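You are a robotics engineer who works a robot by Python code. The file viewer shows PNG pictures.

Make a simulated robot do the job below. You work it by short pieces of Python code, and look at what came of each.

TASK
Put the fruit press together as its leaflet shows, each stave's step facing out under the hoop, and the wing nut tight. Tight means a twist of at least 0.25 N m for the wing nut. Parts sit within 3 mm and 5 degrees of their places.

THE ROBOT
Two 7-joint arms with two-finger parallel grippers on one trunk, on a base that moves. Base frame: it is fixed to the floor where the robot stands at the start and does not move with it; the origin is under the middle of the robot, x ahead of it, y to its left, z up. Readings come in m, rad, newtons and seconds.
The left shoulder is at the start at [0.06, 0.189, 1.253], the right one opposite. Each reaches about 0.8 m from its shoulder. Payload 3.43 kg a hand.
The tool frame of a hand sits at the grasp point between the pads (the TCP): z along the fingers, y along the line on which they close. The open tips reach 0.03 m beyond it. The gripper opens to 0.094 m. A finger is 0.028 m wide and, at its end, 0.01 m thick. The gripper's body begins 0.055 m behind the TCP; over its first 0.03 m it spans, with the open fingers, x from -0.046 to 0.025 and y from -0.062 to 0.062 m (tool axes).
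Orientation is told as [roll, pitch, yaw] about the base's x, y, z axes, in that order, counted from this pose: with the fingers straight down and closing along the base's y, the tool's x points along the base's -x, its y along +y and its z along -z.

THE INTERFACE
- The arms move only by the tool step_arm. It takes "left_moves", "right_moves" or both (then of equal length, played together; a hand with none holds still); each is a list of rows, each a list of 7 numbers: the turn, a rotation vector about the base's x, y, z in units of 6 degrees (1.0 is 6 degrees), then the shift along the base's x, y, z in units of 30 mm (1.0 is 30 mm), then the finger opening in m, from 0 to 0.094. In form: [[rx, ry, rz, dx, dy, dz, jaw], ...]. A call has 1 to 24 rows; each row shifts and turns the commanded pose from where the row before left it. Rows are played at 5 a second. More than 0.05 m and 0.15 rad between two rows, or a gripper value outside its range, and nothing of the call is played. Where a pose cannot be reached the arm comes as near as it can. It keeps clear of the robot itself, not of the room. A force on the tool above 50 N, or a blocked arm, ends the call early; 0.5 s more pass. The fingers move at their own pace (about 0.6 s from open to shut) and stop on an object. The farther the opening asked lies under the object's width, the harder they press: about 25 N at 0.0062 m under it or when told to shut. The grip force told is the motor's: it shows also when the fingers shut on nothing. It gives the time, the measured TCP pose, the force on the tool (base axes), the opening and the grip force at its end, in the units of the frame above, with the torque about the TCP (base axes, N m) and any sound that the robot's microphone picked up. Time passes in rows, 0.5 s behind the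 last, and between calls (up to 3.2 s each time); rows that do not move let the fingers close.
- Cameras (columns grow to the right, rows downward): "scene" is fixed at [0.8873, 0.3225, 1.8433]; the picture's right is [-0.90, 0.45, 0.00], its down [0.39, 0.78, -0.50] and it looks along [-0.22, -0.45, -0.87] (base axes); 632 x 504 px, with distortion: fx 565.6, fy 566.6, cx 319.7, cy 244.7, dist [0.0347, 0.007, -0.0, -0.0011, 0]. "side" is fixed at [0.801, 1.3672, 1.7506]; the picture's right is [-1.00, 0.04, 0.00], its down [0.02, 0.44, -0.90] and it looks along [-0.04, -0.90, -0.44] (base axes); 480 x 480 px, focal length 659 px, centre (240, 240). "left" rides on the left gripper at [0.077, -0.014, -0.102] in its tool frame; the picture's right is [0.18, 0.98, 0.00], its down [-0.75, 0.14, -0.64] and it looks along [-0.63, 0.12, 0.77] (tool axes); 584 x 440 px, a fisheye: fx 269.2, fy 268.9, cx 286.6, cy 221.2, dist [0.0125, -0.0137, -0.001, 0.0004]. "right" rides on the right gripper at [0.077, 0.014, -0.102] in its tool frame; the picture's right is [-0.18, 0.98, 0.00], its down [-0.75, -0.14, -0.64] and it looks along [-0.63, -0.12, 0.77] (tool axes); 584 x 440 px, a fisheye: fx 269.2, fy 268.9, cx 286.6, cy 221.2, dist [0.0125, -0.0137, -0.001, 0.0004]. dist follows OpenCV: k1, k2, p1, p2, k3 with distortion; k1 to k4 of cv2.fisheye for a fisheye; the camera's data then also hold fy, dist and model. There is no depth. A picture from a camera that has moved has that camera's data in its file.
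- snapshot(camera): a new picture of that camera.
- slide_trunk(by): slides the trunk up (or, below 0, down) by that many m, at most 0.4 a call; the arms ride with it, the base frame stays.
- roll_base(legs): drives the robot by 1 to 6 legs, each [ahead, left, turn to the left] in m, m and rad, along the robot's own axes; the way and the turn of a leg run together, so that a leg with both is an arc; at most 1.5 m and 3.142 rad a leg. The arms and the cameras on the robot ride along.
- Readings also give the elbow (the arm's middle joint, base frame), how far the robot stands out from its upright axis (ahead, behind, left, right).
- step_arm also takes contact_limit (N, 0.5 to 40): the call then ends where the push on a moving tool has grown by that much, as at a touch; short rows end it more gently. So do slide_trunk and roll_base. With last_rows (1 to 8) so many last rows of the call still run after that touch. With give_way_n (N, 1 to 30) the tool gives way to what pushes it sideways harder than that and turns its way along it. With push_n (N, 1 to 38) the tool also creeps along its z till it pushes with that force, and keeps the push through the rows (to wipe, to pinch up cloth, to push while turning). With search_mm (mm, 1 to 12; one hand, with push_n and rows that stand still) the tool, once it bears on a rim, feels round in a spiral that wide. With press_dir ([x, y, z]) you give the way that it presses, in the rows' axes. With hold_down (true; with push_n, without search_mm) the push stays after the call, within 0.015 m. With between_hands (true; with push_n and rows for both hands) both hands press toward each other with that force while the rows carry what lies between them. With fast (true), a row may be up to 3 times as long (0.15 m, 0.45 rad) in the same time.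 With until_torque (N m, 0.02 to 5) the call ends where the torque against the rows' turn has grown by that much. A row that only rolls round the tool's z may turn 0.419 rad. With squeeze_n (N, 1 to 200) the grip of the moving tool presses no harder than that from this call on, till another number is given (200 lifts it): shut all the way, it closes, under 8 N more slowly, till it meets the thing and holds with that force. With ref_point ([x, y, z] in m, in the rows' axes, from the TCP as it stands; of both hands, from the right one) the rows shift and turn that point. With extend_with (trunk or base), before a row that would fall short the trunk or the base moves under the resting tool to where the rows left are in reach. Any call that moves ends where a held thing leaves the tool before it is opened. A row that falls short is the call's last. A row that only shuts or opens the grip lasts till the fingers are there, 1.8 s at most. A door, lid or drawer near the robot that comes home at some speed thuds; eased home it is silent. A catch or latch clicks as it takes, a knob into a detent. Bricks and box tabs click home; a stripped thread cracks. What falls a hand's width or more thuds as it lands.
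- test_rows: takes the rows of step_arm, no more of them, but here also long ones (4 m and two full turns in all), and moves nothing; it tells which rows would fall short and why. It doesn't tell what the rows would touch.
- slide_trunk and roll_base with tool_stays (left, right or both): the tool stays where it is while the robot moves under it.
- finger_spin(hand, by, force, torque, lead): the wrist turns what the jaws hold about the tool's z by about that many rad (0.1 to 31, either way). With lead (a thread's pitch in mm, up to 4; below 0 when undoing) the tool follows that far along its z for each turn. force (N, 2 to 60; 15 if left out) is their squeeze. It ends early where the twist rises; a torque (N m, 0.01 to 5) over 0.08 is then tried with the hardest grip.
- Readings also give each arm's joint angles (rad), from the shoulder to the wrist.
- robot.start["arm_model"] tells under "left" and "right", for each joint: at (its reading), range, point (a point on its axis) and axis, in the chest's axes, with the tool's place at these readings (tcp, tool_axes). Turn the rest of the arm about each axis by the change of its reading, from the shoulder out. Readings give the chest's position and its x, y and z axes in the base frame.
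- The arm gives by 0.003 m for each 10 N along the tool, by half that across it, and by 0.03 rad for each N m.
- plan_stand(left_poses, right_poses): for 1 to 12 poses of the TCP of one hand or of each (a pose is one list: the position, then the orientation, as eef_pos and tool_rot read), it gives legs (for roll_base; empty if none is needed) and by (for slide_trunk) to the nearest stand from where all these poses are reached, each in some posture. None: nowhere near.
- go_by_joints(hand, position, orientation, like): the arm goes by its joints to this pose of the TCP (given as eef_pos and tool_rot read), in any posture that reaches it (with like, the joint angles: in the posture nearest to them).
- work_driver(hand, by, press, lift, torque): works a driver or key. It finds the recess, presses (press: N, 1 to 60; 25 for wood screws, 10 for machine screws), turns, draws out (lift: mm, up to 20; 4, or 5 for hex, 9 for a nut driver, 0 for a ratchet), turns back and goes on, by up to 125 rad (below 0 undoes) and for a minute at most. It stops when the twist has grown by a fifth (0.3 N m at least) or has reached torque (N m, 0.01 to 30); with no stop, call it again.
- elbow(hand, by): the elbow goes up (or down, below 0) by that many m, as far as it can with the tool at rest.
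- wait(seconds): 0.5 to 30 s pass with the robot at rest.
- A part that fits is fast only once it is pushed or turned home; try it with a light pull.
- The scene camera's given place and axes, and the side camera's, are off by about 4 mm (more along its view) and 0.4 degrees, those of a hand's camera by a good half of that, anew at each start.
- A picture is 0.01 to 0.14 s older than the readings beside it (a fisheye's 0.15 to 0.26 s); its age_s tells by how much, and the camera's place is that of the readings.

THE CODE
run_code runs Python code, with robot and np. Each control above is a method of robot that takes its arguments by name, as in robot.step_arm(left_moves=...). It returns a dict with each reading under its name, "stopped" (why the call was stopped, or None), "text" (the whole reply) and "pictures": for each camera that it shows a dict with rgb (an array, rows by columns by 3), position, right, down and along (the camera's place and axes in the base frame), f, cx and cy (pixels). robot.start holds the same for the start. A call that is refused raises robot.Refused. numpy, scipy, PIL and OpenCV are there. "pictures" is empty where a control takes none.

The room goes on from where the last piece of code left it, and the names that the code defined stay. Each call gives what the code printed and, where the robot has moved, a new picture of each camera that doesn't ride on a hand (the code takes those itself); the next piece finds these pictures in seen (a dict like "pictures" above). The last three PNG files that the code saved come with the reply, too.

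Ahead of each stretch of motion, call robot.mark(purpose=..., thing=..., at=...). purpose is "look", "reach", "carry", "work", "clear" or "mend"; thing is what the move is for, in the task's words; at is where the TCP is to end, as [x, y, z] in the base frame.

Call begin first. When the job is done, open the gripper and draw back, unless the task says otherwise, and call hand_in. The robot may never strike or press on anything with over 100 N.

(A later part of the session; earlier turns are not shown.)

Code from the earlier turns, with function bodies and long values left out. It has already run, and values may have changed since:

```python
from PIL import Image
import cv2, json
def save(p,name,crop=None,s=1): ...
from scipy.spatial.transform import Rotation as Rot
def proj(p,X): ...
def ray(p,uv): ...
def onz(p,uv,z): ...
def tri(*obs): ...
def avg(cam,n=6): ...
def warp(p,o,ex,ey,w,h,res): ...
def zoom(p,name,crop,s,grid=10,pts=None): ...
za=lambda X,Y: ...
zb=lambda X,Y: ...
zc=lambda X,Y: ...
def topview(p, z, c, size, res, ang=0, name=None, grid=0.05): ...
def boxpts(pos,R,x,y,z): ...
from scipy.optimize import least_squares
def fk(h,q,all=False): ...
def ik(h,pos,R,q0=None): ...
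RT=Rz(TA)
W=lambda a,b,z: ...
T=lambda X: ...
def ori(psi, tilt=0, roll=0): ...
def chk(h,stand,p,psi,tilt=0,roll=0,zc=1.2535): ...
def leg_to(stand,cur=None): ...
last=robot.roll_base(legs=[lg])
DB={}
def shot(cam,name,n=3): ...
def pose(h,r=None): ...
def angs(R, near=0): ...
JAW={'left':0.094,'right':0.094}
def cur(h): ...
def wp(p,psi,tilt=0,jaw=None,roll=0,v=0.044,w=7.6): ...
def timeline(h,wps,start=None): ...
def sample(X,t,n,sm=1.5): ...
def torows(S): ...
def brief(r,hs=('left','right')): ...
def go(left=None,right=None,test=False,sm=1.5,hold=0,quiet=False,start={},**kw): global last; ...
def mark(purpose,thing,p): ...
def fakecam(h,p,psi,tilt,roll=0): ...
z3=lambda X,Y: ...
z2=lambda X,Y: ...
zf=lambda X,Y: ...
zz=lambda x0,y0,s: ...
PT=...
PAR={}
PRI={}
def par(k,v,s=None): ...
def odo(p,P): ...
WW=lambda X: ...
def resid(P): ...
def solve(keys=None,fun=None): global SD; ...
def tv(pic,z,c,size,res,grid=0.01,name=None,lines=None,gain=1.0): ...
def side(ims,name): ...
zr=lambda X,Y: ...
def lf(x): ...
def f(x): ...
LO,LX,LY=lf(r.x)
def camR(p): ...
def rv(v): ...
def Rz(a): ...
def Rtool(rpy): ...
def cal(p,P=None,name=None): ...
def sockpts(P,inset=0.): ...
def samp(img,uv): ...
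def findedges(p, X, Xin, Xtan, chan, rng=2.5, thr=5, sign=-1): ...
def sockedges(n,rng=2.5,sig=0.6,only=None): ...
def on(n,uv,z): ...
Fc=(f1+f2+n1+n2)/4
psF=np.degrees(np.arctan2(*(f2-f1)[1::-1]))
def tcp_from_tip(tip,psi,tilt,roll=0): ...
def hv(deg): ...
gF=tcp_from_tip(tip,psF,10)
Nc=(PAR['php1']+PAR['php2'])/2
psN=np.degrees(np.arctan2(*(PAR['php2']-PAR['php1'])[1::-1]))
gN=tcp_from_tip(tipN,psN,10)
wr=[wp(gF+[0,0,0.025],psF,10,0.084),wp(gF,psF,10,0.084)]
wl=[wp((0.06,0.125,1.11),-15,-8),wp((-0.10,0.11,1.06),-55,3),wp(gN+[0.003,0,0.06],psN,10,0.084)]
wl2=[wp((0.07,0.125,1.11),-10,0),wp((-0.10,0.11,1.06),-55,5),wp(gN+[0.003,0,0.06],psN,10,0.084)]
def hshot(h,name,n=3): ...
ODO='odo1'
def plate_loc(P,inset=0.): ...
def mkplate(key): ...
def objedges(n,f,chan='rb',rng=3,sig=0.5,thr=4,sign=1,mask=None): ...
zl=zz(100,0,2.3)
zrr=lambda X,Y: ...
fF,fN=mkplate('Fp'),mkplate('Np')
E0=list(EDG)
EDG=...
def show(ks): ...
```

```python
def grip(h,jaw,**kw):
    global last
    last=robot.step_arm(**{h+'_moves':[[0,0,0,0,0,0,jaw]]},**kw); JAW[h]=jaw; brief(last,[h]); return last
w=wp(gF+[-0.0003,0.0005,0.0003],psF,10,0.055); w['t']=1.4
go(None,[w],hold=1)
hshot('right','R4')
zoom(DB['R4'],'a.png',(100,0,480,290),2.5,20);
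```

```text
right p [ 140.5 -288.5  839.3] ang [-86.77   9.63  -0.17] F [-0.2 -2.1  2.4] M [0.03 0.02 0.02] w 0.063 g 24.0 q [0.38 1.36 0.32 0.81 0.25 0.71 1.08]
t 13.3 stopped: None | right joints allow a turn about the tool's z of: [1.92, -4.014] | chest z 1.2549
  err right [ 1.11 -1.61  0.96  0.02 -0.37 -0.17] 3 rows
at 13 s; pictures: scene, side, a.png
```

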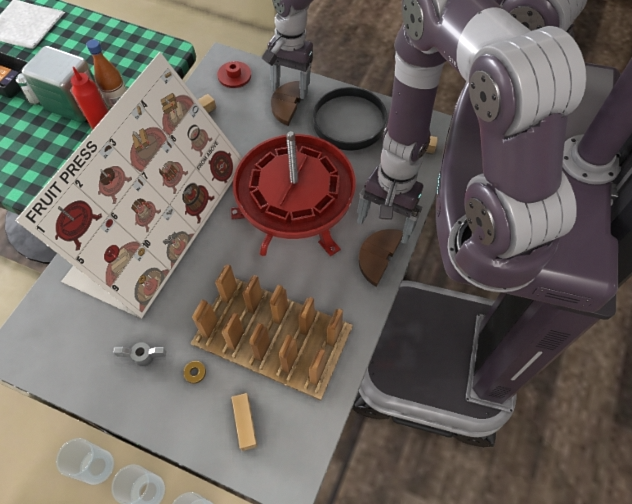

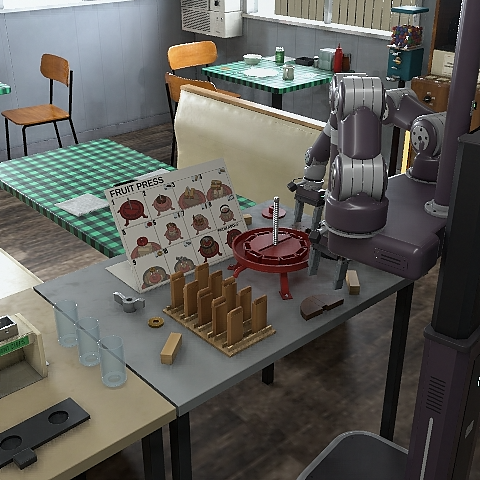

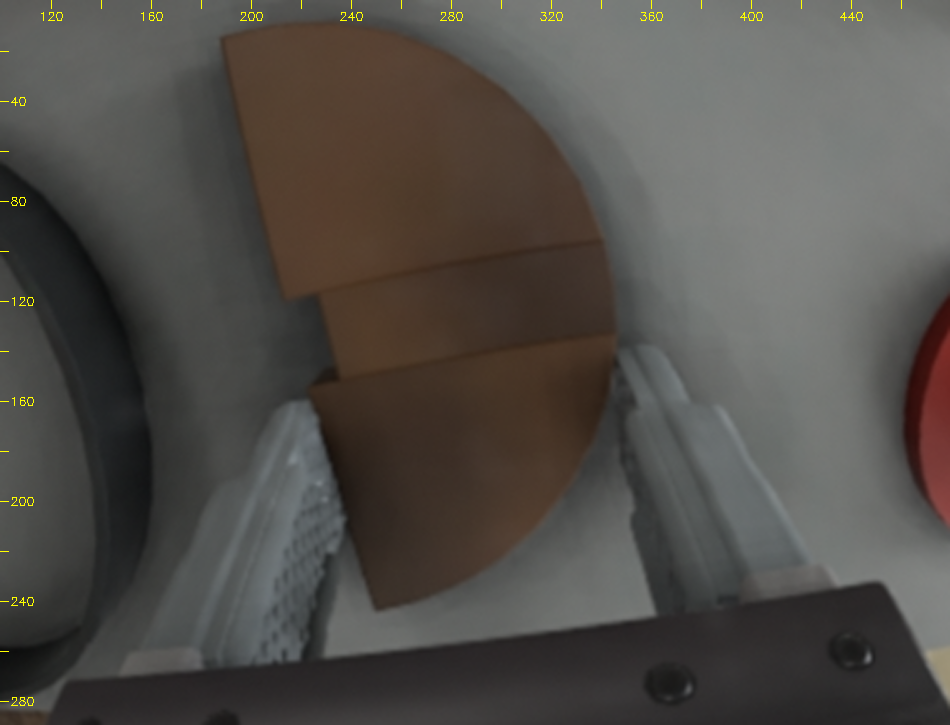

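```python
def fingerpts(n):
    p=DB[n]; w=p['w']; X=np.array([[sx*PAR['fw'][0],sy*(w/2+PAR['fg'][0]),z] for sx in(1,-1) for sy in(1,-1) for z in(PAR['ftip'][0],0.02,0.01)])
    R,t=odo(p,PAR); return (p['tcp']+X@p['Rt'].T)@R.T+t
ims=[zoom(DB[n],None,(180,120,400,240),7,10,pts=proj(cal(n),fingerpts(n))) for n in('R2','R3','R4')]
Image.fromarray(np.vstack(ims[:2])).save('a.png'); Image.fromarray(ims[2]).save('b.png')
print(T(fingerpts('R3'))[::3])
```

```text
[[ 0.1809 -0.2677  0.812 ]
 [ 0.0937 -0.2725  0.8123]
 [ 0.1824 -0.2951  0.8071]
 [ 0.0952 -0.2999  0.8074]]
at 13 s; pictures: a.png, b.png
```

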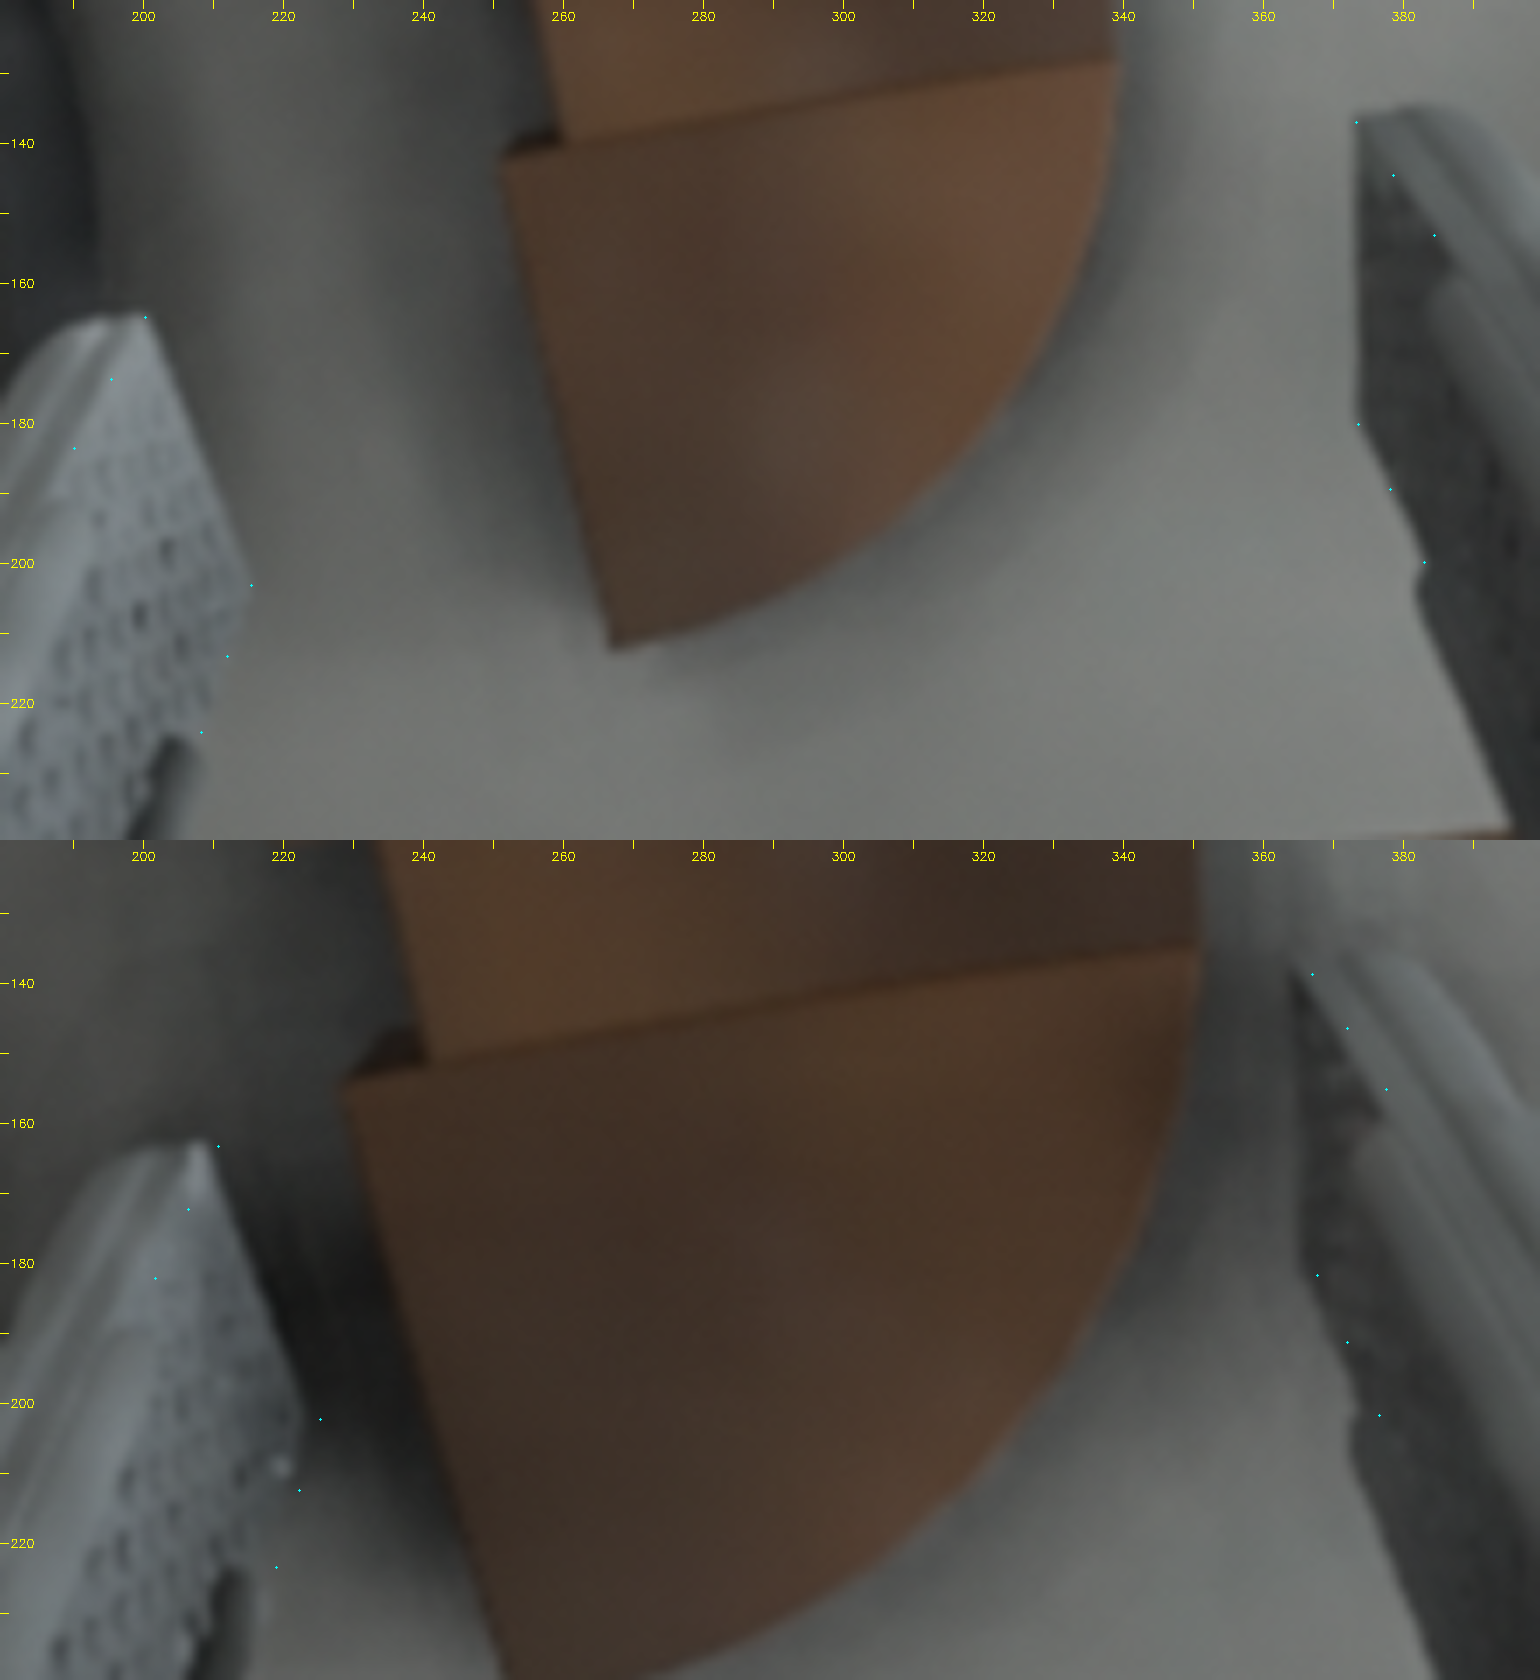

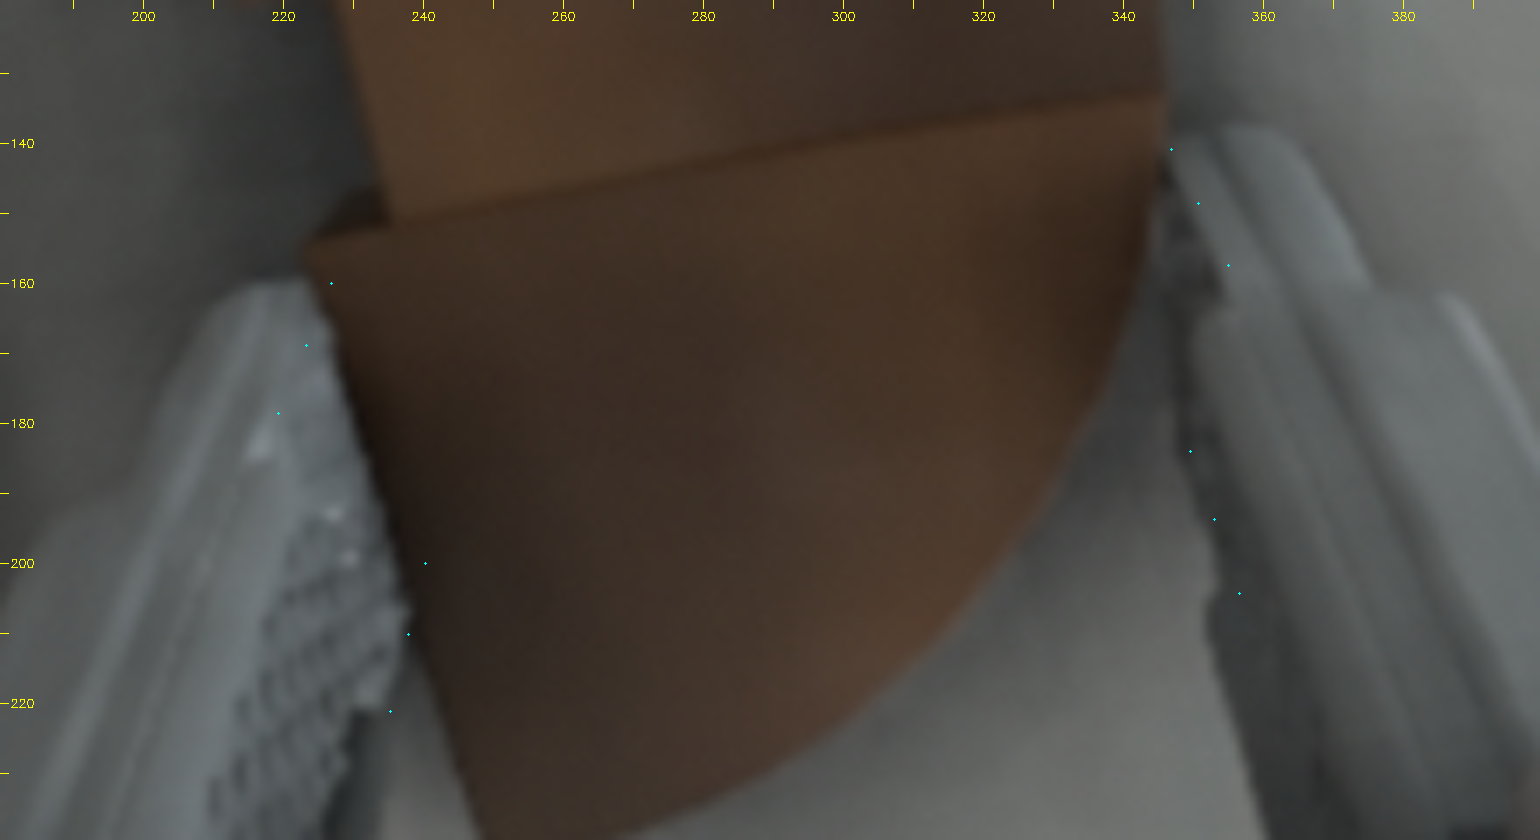

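```python
def pose(h,r=None):
    r=last if r is None else r
    R,t=odo({'odo':ODO},PAR)
    return T(R@np.array(r[h+'_eef_pos'])+t), RT.T@R@Rtool(r[h+'_tool_rot'])
def fitobj(pics,key,f,free=None,chan='b',sign=-1,rngs=(8,4,2),thr=3,mask=None,prior=None):
    for rng in rngs:
        E=[objedges(n,f,chan,rng,0.5,thr,sign,mask) for n in pics]; C={n:cal(n) for n in pics}
        x0=PAR[key].copy(); fr=list(range(len(x0))) if free is None else free
        def res(x):
            P=dict(PAR); v=x0.copy(); v[fr]=x; P[key]=v
            r=[((proj(C[n],WW(ff(P)[idx]))-uv)*nr).sum(1) for n,ff,idx,uv,nr,s in E]
            if prior is not None: r.append((v-prior[0])/prior[1]*0.5)
            return np.concatenate(r)
        r=least_squares(res,x0[fr],loss='cauchy',f_scale=0.5,x_scale=1e-3); x0[fr]=r.x; PAR[key]=x0
    print(key,np.round(PAR[key]*1000,1),'n',len(r.fun),'med',np.round(np.median(np.abs(r.fun)),2),'in',np.mean(np.abs(r.fun)<0.7).round(2)); return PAR[key].copy()
par('Fh',PAR['Fp']); fFh=mkplate('Fh'); PAR['Fh'][3]=0.8168
x=fitobj(['R4'],'Fh',fFh,[0,1,2])
p,R=pose('right'); c=cur('right'); print(c)
relF=(R.T@(np.array([x[0],x[1],x[3]])-p),R.T@Rz(x[2])); print(relF)
def tool_for(rel,pos,yaw,near):
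    R=Rz(yaw)@rel[1].T; p=np.array(pos)-R@rel[0]; return p,angs(R,near)
PC=PAR['press'].copy(); TH=0.014
pF,aF=tool_for(relF,[PC[0],PC[1],PC[3]+TH],PC[2],-90); print(pF,aF)
pre=pF+[0.016,-0.003,0.018]
wr=[wp(c[:3]+[0,0,0.05],c[3],10),wp(c[:3]+[-0.015,0.03,0.125],c[3],10),wp(pre+[0.012,-0.08,0.012],aF[0],10),wp(pre,aF[0],aF[1],v=0.03)]
mark('carry','half plate',pF)
go(None,wr)
hshot('right','R5'); zoom(DB['R5'],'a.png',(60,0,520,300),3,20);
```

```text
Fh [ 100.7 -256.6   72.9  816.8] n 40 med 0.47 in 0.7
[  0.1383  -0.2884   0.8393 -86.869    9.6257  -0.1719   0.055 ]
(array([ 0.0295, -0.0358,  0.0277]), array([[ 0.018 ,  0.9858,  0.1672],
       [ 0.9998, -0.0188,  0.003 ],
       [ 0.0061,  0.1671, -0.9859]]))
[ 0.0244 -0.0205  0.9353] (np.float64(-91.46431001312129), np.float64(9.625690958197838), np.float64(-0.17188733853925348))
right p [ 40.4 -22.7 953.2] ang [-91.28   9.74  -0.06] F [-0.4  0.2 -1.1] M [-0.03 -0.   -0.01] w 0.063 g 23.8 q [-0.22  0.72  0.55  1.44  0.43  0.39  1.56]
t 16.3 stopped: None | right joints allow a turn about the tool's z of: [1.396, -4.712] | chest z 1.2546
  err right [ 0.07  0.85 -0.06  0.18  0.11 -0.06] 12 rows
at 16 s; pictures: scene, side, a.png
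```

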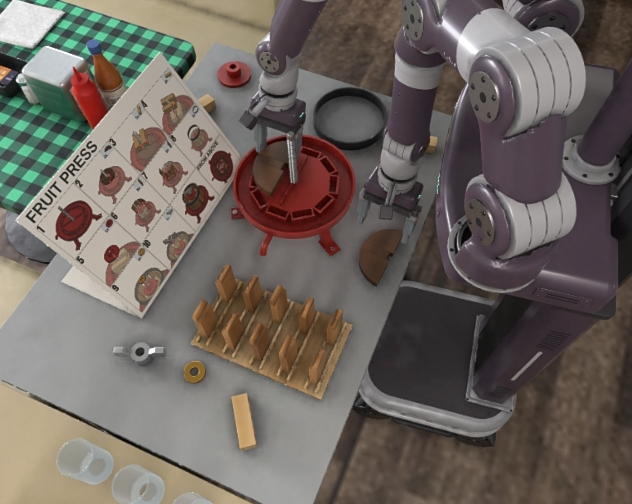

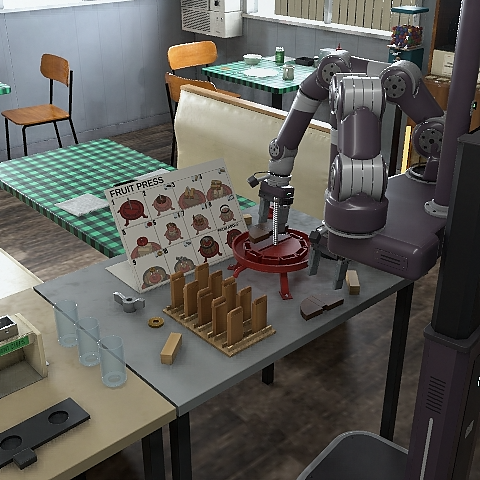

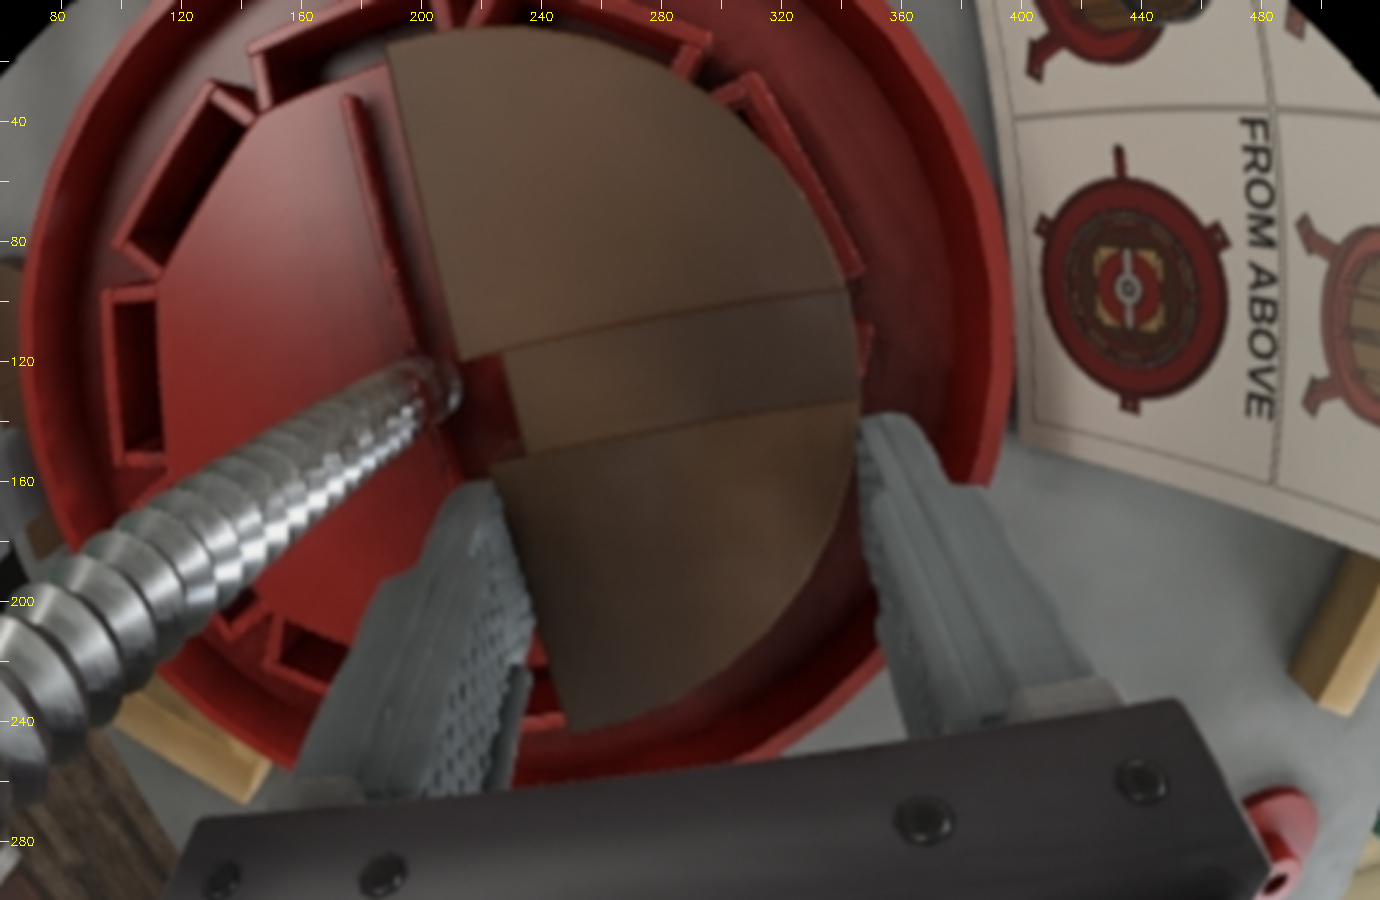

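```python
par('nR5',np.zeros(6),[.0004]*3+[.001]*3)
def mkplate6(key):
    def f(P,inset=0.):
        a,b,yaw,z,rx,ry=P[key]; L=plate_loc(P,inset); return np.c_[L,np.zeros(len(L))]@(Rz(yaw)@rv([rx,ry,0])).T+np.array([a,b,z])
    return f
p,R=pose('right'); X=p+R@relF[0]; Rr=R@relF[1]
par('F6',[X[0],X[1],np.arctan2(Rr[1,0],Rr[0,0]),X[2],0,0]); fF6=mkplate6('F6'); print(PAR['F6'])
x=fitobj(['R5'],'F6',fF6,None,'g',0,(4,2,2),2,prior=(PAR['F6'].copy(),np.array([.003,.003,.03,.001,.03,.03])))
e=sockedges('R5',4,0.8,only=[0,1,2,3,4]); c5=cal('R5')
def fitpress(n,only=None,rng=3,free=(0,1),mask=None):
    c=cal(n); P=dict(PAR); fr=list(free); old=PAR['press'].copy()
    for rg in (rng,1.5):
        _,f,idx,uv,nr,s=sockedges(n,rg,0.8,only)
        if mask is not None: k=mask(uv); idx,uv,nr=idx[k],uv[k],nr[k]
        def res(x):
            v=old.copy(); v[fr]=x; P['press']=v; return ((proj(c,WW(sockpts(P)[idx]))-uv)*nr).sum(1)
        r=least_squares(res,old[fr],loss='cauchy',f_scale=0.4,x_scale=1e-3); v=old.copy(); v[fr]=r.x; PAR['press']=v
    PAR['press']=old; print(n,'press',np.round(v*1000,1),'n',len(idx),'med',np.round(np.median(np.abs(r.fun)),2)); return v
fitpress('R5',[0,1,2,3,4,5]); fitpress('R5',[0,1,2,3,4,5],free=(0,1,2,3))
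zoom(DB['R5'],'a.png',(60,0,380,270),4,20,pts=np.r_[proj(c5,WW(sockpts(PAR))),proj(c5,WW(fF6(PAR)))])
im=warp(c5,LO+LX*0.3075+LY*0.176,LX,LY,0.1025,0.095,0.0001); zoom(im,'b.png',(0,0,1025,950),1,50);
```

```text
[ 0.0054  0.0118 -0.0038  0.9308  0.      0.    ]
F6 [  4.7  10.7 -13.4 932.1   4.6  -4.3] n 46 med 0.2 in 0.8
R5 press [-12.9  14.5  -7.3 898.8] n 30 med 0.2
R5 press [-11.4  14.8  -4.5 900.5] n 30 med 0.13
at 16 s; pictures: a.png, b.png
```

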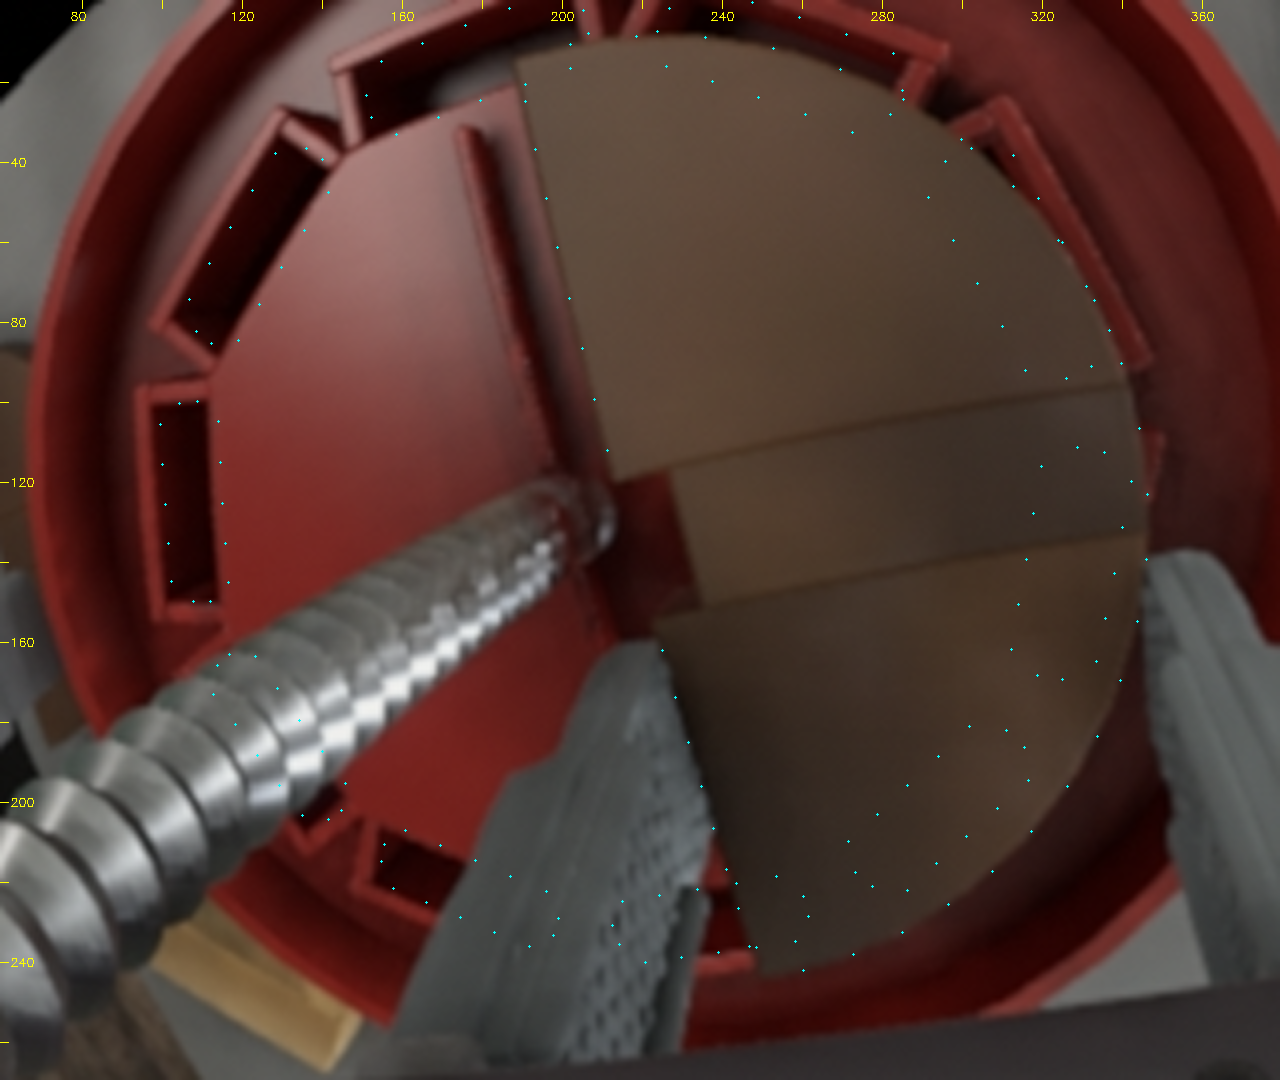

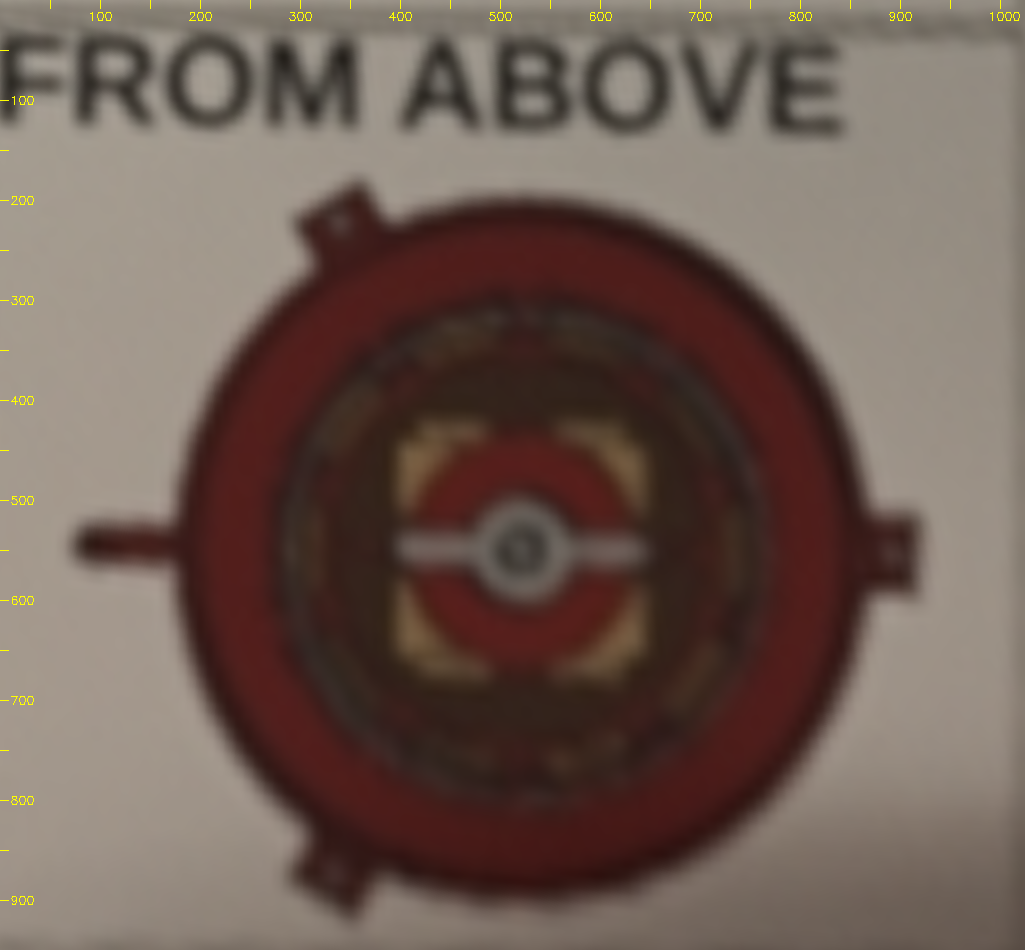

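```python
old=PAR['press'].copy(); PAR['press']=np.array([-0.0114,0.0148,-0.0045,0.9005]); e5=sockedges('R5',1.5,0.5,[0,1,2,3,4,5]); PAR['press']=old
EDG=EDG+[e5]; PT['rib1']['R5']=zz(60,0,4)(468,131)
keys=[k for k in PAR if k not in('Fh','F6')]
print(solve(keys)); show(['left','right','fg','ftip','odo1','press','sock','plate','Fp','Np','prib1','prib2','psptop','nR5','nR1','nL1'])
x=fitobj(['R5'],'F6',fF6,None,'g',0,(3,2),2,prior=(PAR['F6'].copy(),np.array([.003,.003,.03,.001,.02,.02])))
print(cur('right'))
```

```text
0.4429595770705949
left [ 0.2 -1.1 -7.6 -0.4  4.4 -5.7] [0.4 0.7 1.  2.1 1.7 1.3]
right [-2.   3.3  2.  -3.6  5.1 -5. ] [0.4 0.6 1.  1.8 1.5 1.5]
fg [1.7] [0.3]
ftip [30.1] [0.8]
odo1 [-2.   0.4 -1.8] [0.8 0.9 2.3]
press [-11.1  14.2  -7.2 899.7] [0.9 0.9 2.8 1.1]
sock [71.6 85.9 19.1] [0.1 0.2 0.1]
plate [68.3  2.4  9.5] [0.8 0.2 0.1]
Fp [ 102.8 -257.9   59.   817.3] [1.2 1.2 3.4 2.1]
Np [-246.1   58.   -85.9  815.6] [0.9 0.9 4.  2.6]
prib1 [-10.5  79.6 903.6] [1.  1.  1.3]
prib2 [-11.  -50.7 904.2] [1.1 1.1 1.5]
psptop [ -10.1   12.8 1043.9] [1.8 2.4 2. ]
nR5 [ 0.4 -0.   0.4 -0.2  0.5  0.2] [0.4 0.3 0.4 1.  1.  1. ]
nR1 [-0.3  0.  -0.2  0.5 -0.3 -1. ] [0.4 0.3 0.4 1.  1.  1.2]
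nL1 [ 0.  -0.1  0.  -0.3 -0.  -0.1] [0.3 0.3 0.4 1.  0.9 0.9]
F6 [  5.2  10.2 -15.1 931.9   9.4  -0.1] n 46 med 0.22 in 0.8
[  0.0402  -0.0227   0.9532 -91.2854   9.7403  -0.0573   0.055 ]
at 16 s; pictures: none, as the robot has not moved
```

```python
c=cur('right'); ps=c[3]+0.45
go(None,[wp(c[:3]+[-0.007,0.0043,-0.005],ps,c[4],v=0.01),wp(c[:3]+[-0.0155,0.0043,-0.012],ps,c[4],v=0.008)])
tgt=c[:3]+[-0.0155,0.0043,-0.022]
if abs(np.array(last['right_contact_force'])).max()<3:
    go(None,[wp(tgt,ps,c[4],v=0.002)],contact_limit=4,sm=0.5)
hshot('right','R6'); zoom(DB['R6'],'a.png',(60,0,380,270),3,20);
```

```text
right p [ 25.  -17.7 938.4] ang [-90.88   9.85  -0.11] F [ 0.4  0.9 -1.7] M [-0.02 -0.04  0.01] w 0.063 g 23.7 q [-0.24  0.72  0.59  1.45  0.48  0.34  1.52]
t 17.3 stopped: None | right joints allow a turn about the tool's z of: [1.571, -4.712] | chest z 1.2546
  err right [ 0.35  0.74 -2.8  -0.05  0.11 -0.11] 4 rows
right p [ 23.2 -16.7 937.9] ang [-90.77   9.85  -0.11] F [-0.   0.6 -0.2] M [-0.02  0.04  0.04] w 0.063 g 23.1 q [-0.24  0.72  0.6   1.45  0.49  0.34  1.51]
t 18.7 stopped: stopped in row 5 (right hand): the force on the tool changed by as much as was asked; the commanded pose now lies on the row's line, as far along as the tool got | right joints allow a turn about the tool's z of: [1.571, -4.712] / stopped in row 5 (right hand): the force on the tool changed by as much as was asked; the commanded pose now lies on the row's line, as far along as the tool got | chest z 1.2545
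  err right [-1.44  1.73  6.7   0.07  0.11 -0.11] 5 rows
at 19 s; pictures: scene, side, a.png
```

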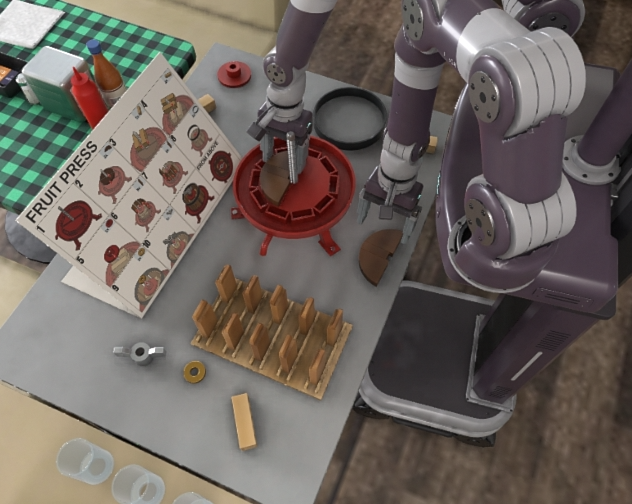

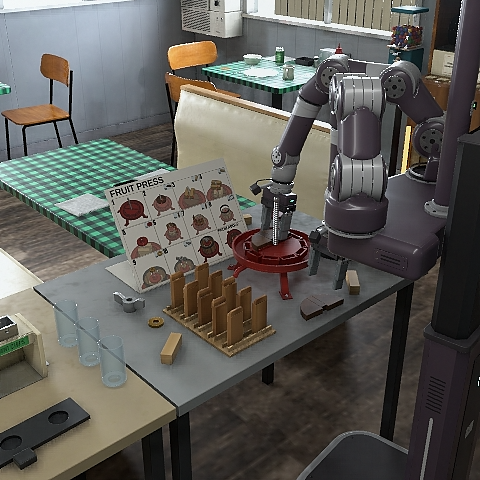

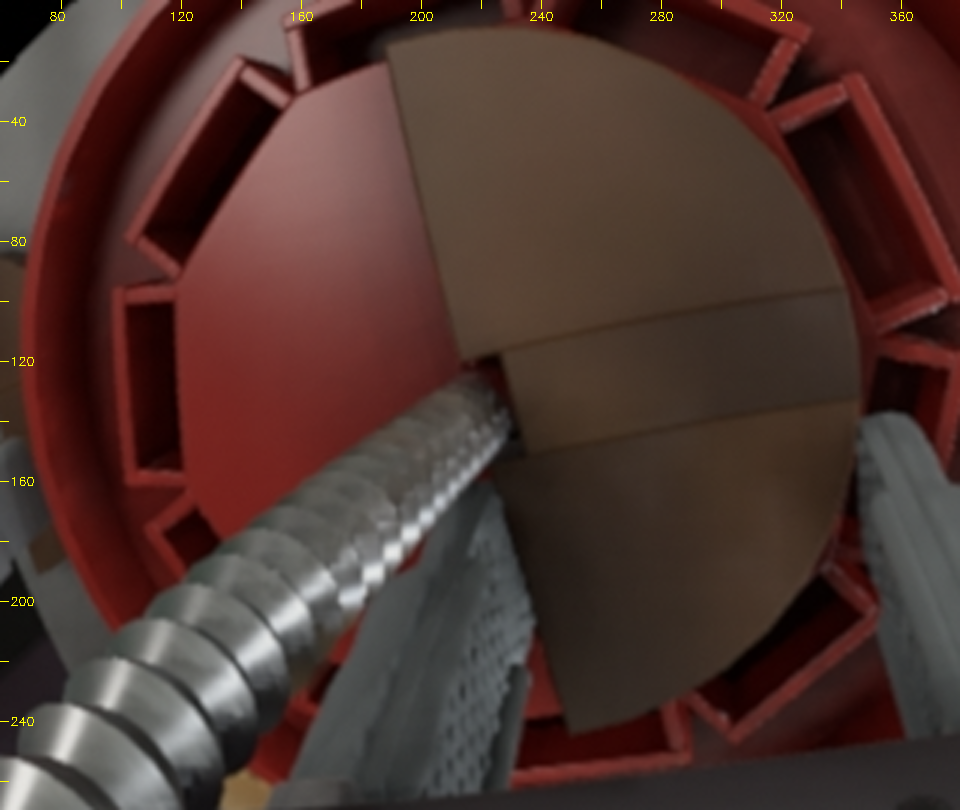

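```python
PAR['F6']=np.array([-0.0118,0.0162,-0.007,0.9166,0,0])
x=fitobj(['R6'],'F6',fF6,None,'g',0,(3,2,2),2,prior=(PAR['F6'].copy(),np.array([.003,.003,.03,.002,.02,.02])))
fitpress('R6',None); v=fitpress('R6',None,free=(0,1,2,3))
p=DB['R6']; print(p['Rt'].T@(p['position']-p['tcp'])); 
for n in('R2','R3','R4','R5','L2','L3'): p=DB[n]; print(n,p['Rt'].T@(p['position']-p['tcp']), np.round(Rot.from_matrix(camR(p)@p['Rt']@(camR(DB[n[0]+'0'])@DB[n[0]+'0']['Rt']).T).as_rotvec()*1000,1))
D2=shot('side','D2',5);S2=shot('scene','S2',5)
side([zoom(D2,None,(235,195,325,270),9,10),zoom(S2,None,(245,125,335,215),8,10)],'a.png')
print(last['text'])
```

```text
F6 [-11.8  15.3   4.2 916.3   8.3  -9.4] n 46 med 0.23 in 0.83
R6 press [-11.2  14.2  -7.2 899.7] n 57 med 0.45
R6 press [-11.4  14.7  -5.  901. ] n 63 med 0.21
[ 0.0761  0.0142 -0.1018]
R2 [ 0.0771  0.0148 -0.1021] [ 0.5  0.2 -1.1]
R3 [ 0.0782  0.0135 -0.1016] [ 2.2 -1.5 -0.9]
R4 [ 0.0773  0.0143 -0.1018] [-2.1  0.3 -1. ]
R5 [ 0.0768  0.0128 -0.1025] [-1.4 -1.4 -1.4]
L2 [ 0.0748 -0.0142 -0.1028] [ 2.2 -0.7  3.1]
L3 [ 0.0737 -0.0141 -0.1016] [-0.3 -1.7  2.3]
t: 18.7
left_eef_pos: [0.5164, -0.1401, 0.9011]
left_tool_rot: [-0.002, 0.17, -2.521]
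left_contact_force: [0.6, 0.1, 0.2]
left_wrist_torque: [0.0, 0.03, -0.02]
left_gripper_width: 0.0838
left_grasp_force: 0.1
left_joint angles: [-0.909, 0.436, 1.063, 1.67, -1.033, 0.154, 0.15]
left_elbow: [0.4872, -0.137, 1.3752]
right_eef_pos: [0.6334, -0.3503, 0.9379]
right_tool_rot: [0.002, 0.172, -2.449]
right_contact_force: [0.4, 0.4, -0.2]
right_wrist_torque: [0.02, 0.04, 0.04]
right_gripper_width: 0.063
right_grasp_force: 23.1
right_joint angles: [-0.244, 0.724, 0.595, 1.45, 0.487, 0.34, 1.511]
right_elbow: [0.4913, -0.3102, 1.3818]
right joints allow a turn about the tool's z of: [1.571, -4.712]
trunk travel left (down, up): [-0.827, 0.163]
robot x, y, heading: [0.333, -0.0048, -0.725]
stands out: [0.503, 0.256, 0.28, 0.269]
chest position: [0.3336, -0.008, 1.2545]
chest axes: [[0.7477, -0.6641, -0.0015], [0.6641, 0.7477, 0.0004], [0.0008, -0.0013, 1.0]]
stopped in row 5 (right hand): the force on the tool changed by as much as was asked; the commanded pose now lies on the row's line, as far along as the tool got
at 19 s; pictures: a.png
```

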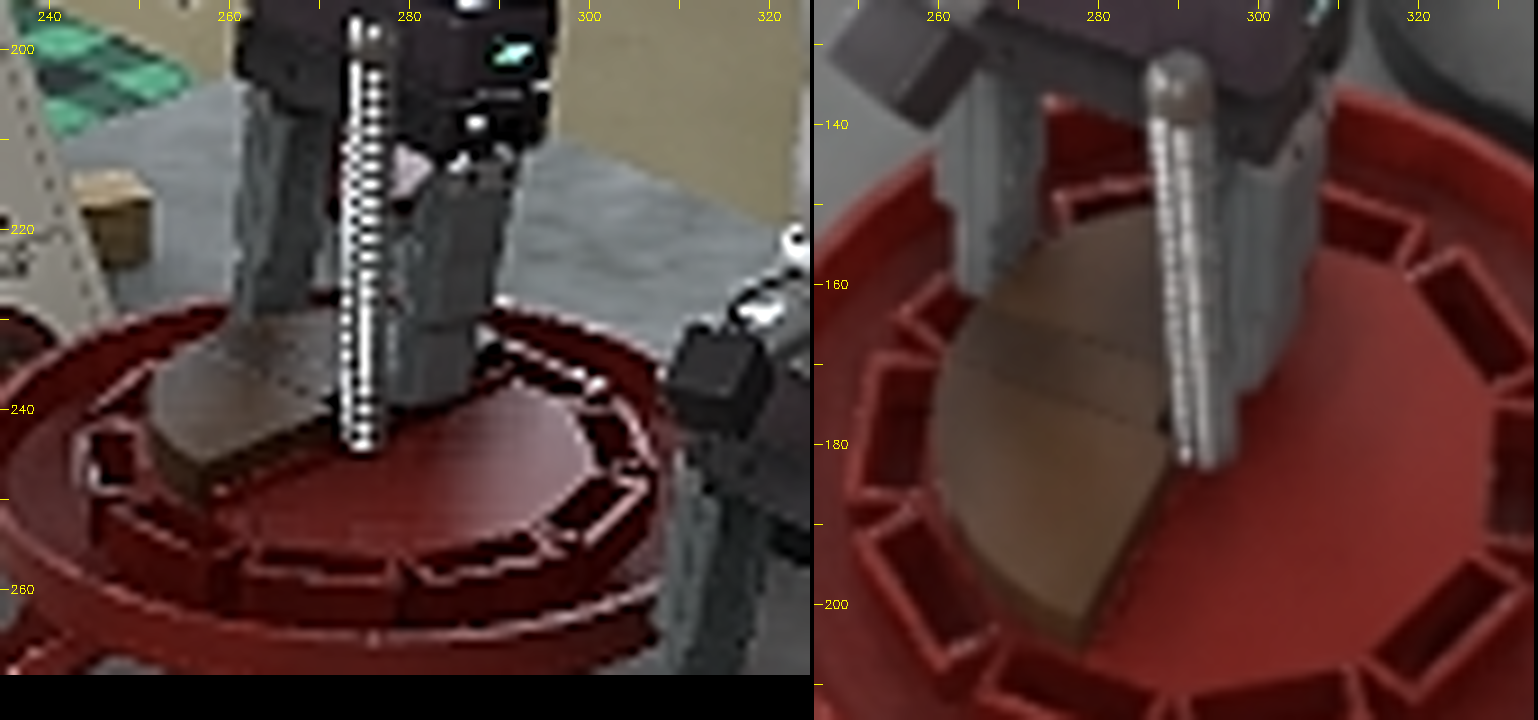

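```python
hshot('left','L3b')
for n in('L3','L3b'):
    p=DB[n]; print(n,np.round(T(p['tcp'])*1000,1),np.round(T(p['position'])*1000,1),p['Rt'].T@(p['position']-p['tcp']))
a=cv2.cvtColor(DB['L3']['rgb'],cv2.COLOR_RGB2GRAY).astype(np.float32)[10:215,220:440]; b=cv2.cvtColor(DB['L3b']['rgb'],cv2.COLOR_RGB2GRAY).astype(np.float32)[10:215,220:440]
wm=np.eye(2,3,dtype=np.float32); print(cv2.findTransformECC(a[:130],b[:130],wm,cv2.MOTION_TRANSLATION))
X=W(-0.19,0.07,0.816); print(proj(DB['L3b'],X)-proj(DB['L3'],X))
for n in('L0','L1','L2','L3','L3b','R0','R1','R2','R3','R4','R5','R6'):
    p=DB[n]; h=p['cam']; s=p['state']; pos,Rt=fk(h,s[h+'_joint angles']); C=np.array(s['chest axes']).T
    f=np.array(s['chest position'])+C@pos
    cn=np.array([0.077,-0.014 if h=='left' else 0.014,-0.102]); tc=p['position']-p['Rt']@cn
    print(n,'fk-tcp',np.round((f-p['tcp'])@RT*1000,1),'cam-tcp',np.round((tc-p['tcp'])@RT*1000,1))
```

```text
L3 [-212.2   30.   901.3] [-221.3   86.3 1014. ] [ 0.0737 -0.0141 -0.1016]
L3b [-210.7   29.9  901.1] [-220.7   86.8 1014.7] [ 0.0742 -0.015  -0.1025]
(0.9912426166572763, array([[ 1.    ,  0.    ,  0.5158],
       [ 0.    ,  1.    , -0.2552]], dtype=float32))
[-0.9795 -0.0816]
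L0 fk-tcp [ 0.1 -0.3  1.9] cam-tcp [ 1.  -1.   0.3]
L1 fk-tcp [-1.2 -0.   0.9] cam-tcp [ 0.1 -1.3  0. ]
L2 fk-tcp [-0.3  1.3  2.8] cam-tcp [ 0.8 -0.4  2.2]
L3 fk-tcp [-0.2 -1.   1.2] cam-tcp [-0.4 -3.2 -0.9]
L3b fk-tcp [-1.1 -1.4  1.1] cam-tcp [-1.2 -2.7  0. ]
R0 fk-tcp [-0.2 -1.3  2.2] cam-tcp [-1.3  0.5  0.3]
R1 fk-tcp [-3.5 -0.1  1. ] cam-tcp [-1.2  1.1 -0.2]
R2 fk-tcp [0.5 1.2 1.1] cam-tcp [0.8 0.1 0.1]
R3 fk-tcp [ 0.2 -0.   1.5] cam-tcp [-0.6  1.2 -0.2]
R4 fk-tcp [0.4 1.4 1. ] cam-tcp [ 0.2  0.4 -0.2]
R5 fk-tcp [-1.7 -0.5  1.1] cam-tcp [-1.2 -0.2  0.4]
R6 fk-tcp [-0.6 -1.4  0.4] cam-tcp [ 0.2 -0.9 -0.4]
at 19 s; pictures: none, as the robot has not moved
```

```python
def block_loc(P,inset=0.):
    L,Wd=P['blk']/2-inset; t=np.linspace(-.9,.9,9); u=np.array([-.5,0,.5])
    return np.r_[np.c_[t*L,np.full(9,Wd)],np.c_[t*L,np.full(9,-Wd)],np.c_[np.full(3,L),u*Wd],np.c_[np.full(3,-L),u*Wd]]
par('blk',[0.090,0.028])
b2=[on('S0',za(*q),0.829) for q in[(1047,424),(1238,462),(1230,507),(1037,470)]]; print(np.array(b2))
B2c=np.mean(b2,0); d=b2[0]+b2[3]-b2[1]-b2[2]; psB2=np.degrees(np.arctan2(d[1],d[0])); print(B2c,psB2)
tip=B2c+hv(psB2)*0.026; tip[2]=0.810; gB2=tcp_from_tip(tip,psB2,11)
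x=PAR['Np']; psN=np.degrees(x[2])-90
tipN=np.r_[x[:2],0.8085]+hv(psN)*0.025+hv(psN+90)*0.0346; gN=tcp_from_tip(tipN,psN,10); print(gN,psN,cur('left'))
c=cur('right')
w0=wp(c[:3],c[3],c[4],0.076); w0['t']=1.5
wr=[w0,wp(c[:3]+[0,-0.008,0.035],c[3],c[4],v=0.03),wp((-0.02,-0.16,1.0),-60,11),wp(gB2+[0.006,0,0.07],psB2,11,0.05)]
wl=[wp(gN+[0,0,0.025],psN,10,0.084),wp(gN,psN,10,0.084)]
go(wl,wr,test=True);
```

```text
[[-0.1519 -0.257   0.829 ]
 [-0.2396 -0.2693  0.829 ]
 [-0.244  -0.243   0.829 ]
 [-0.1565 -0.2296  0.829 ]]
[-0.198  -0.2497  0.829 ] 8.350527165336773
[-0.2142  0.0249  0.838 ] -94.91992064178783 [ -0.2126   0.0307   0.9011 -94.8951   9.7403   0.1146   0.084 ]
18 rows: every row is in reach
at 19 s; pictures: scene, side
```

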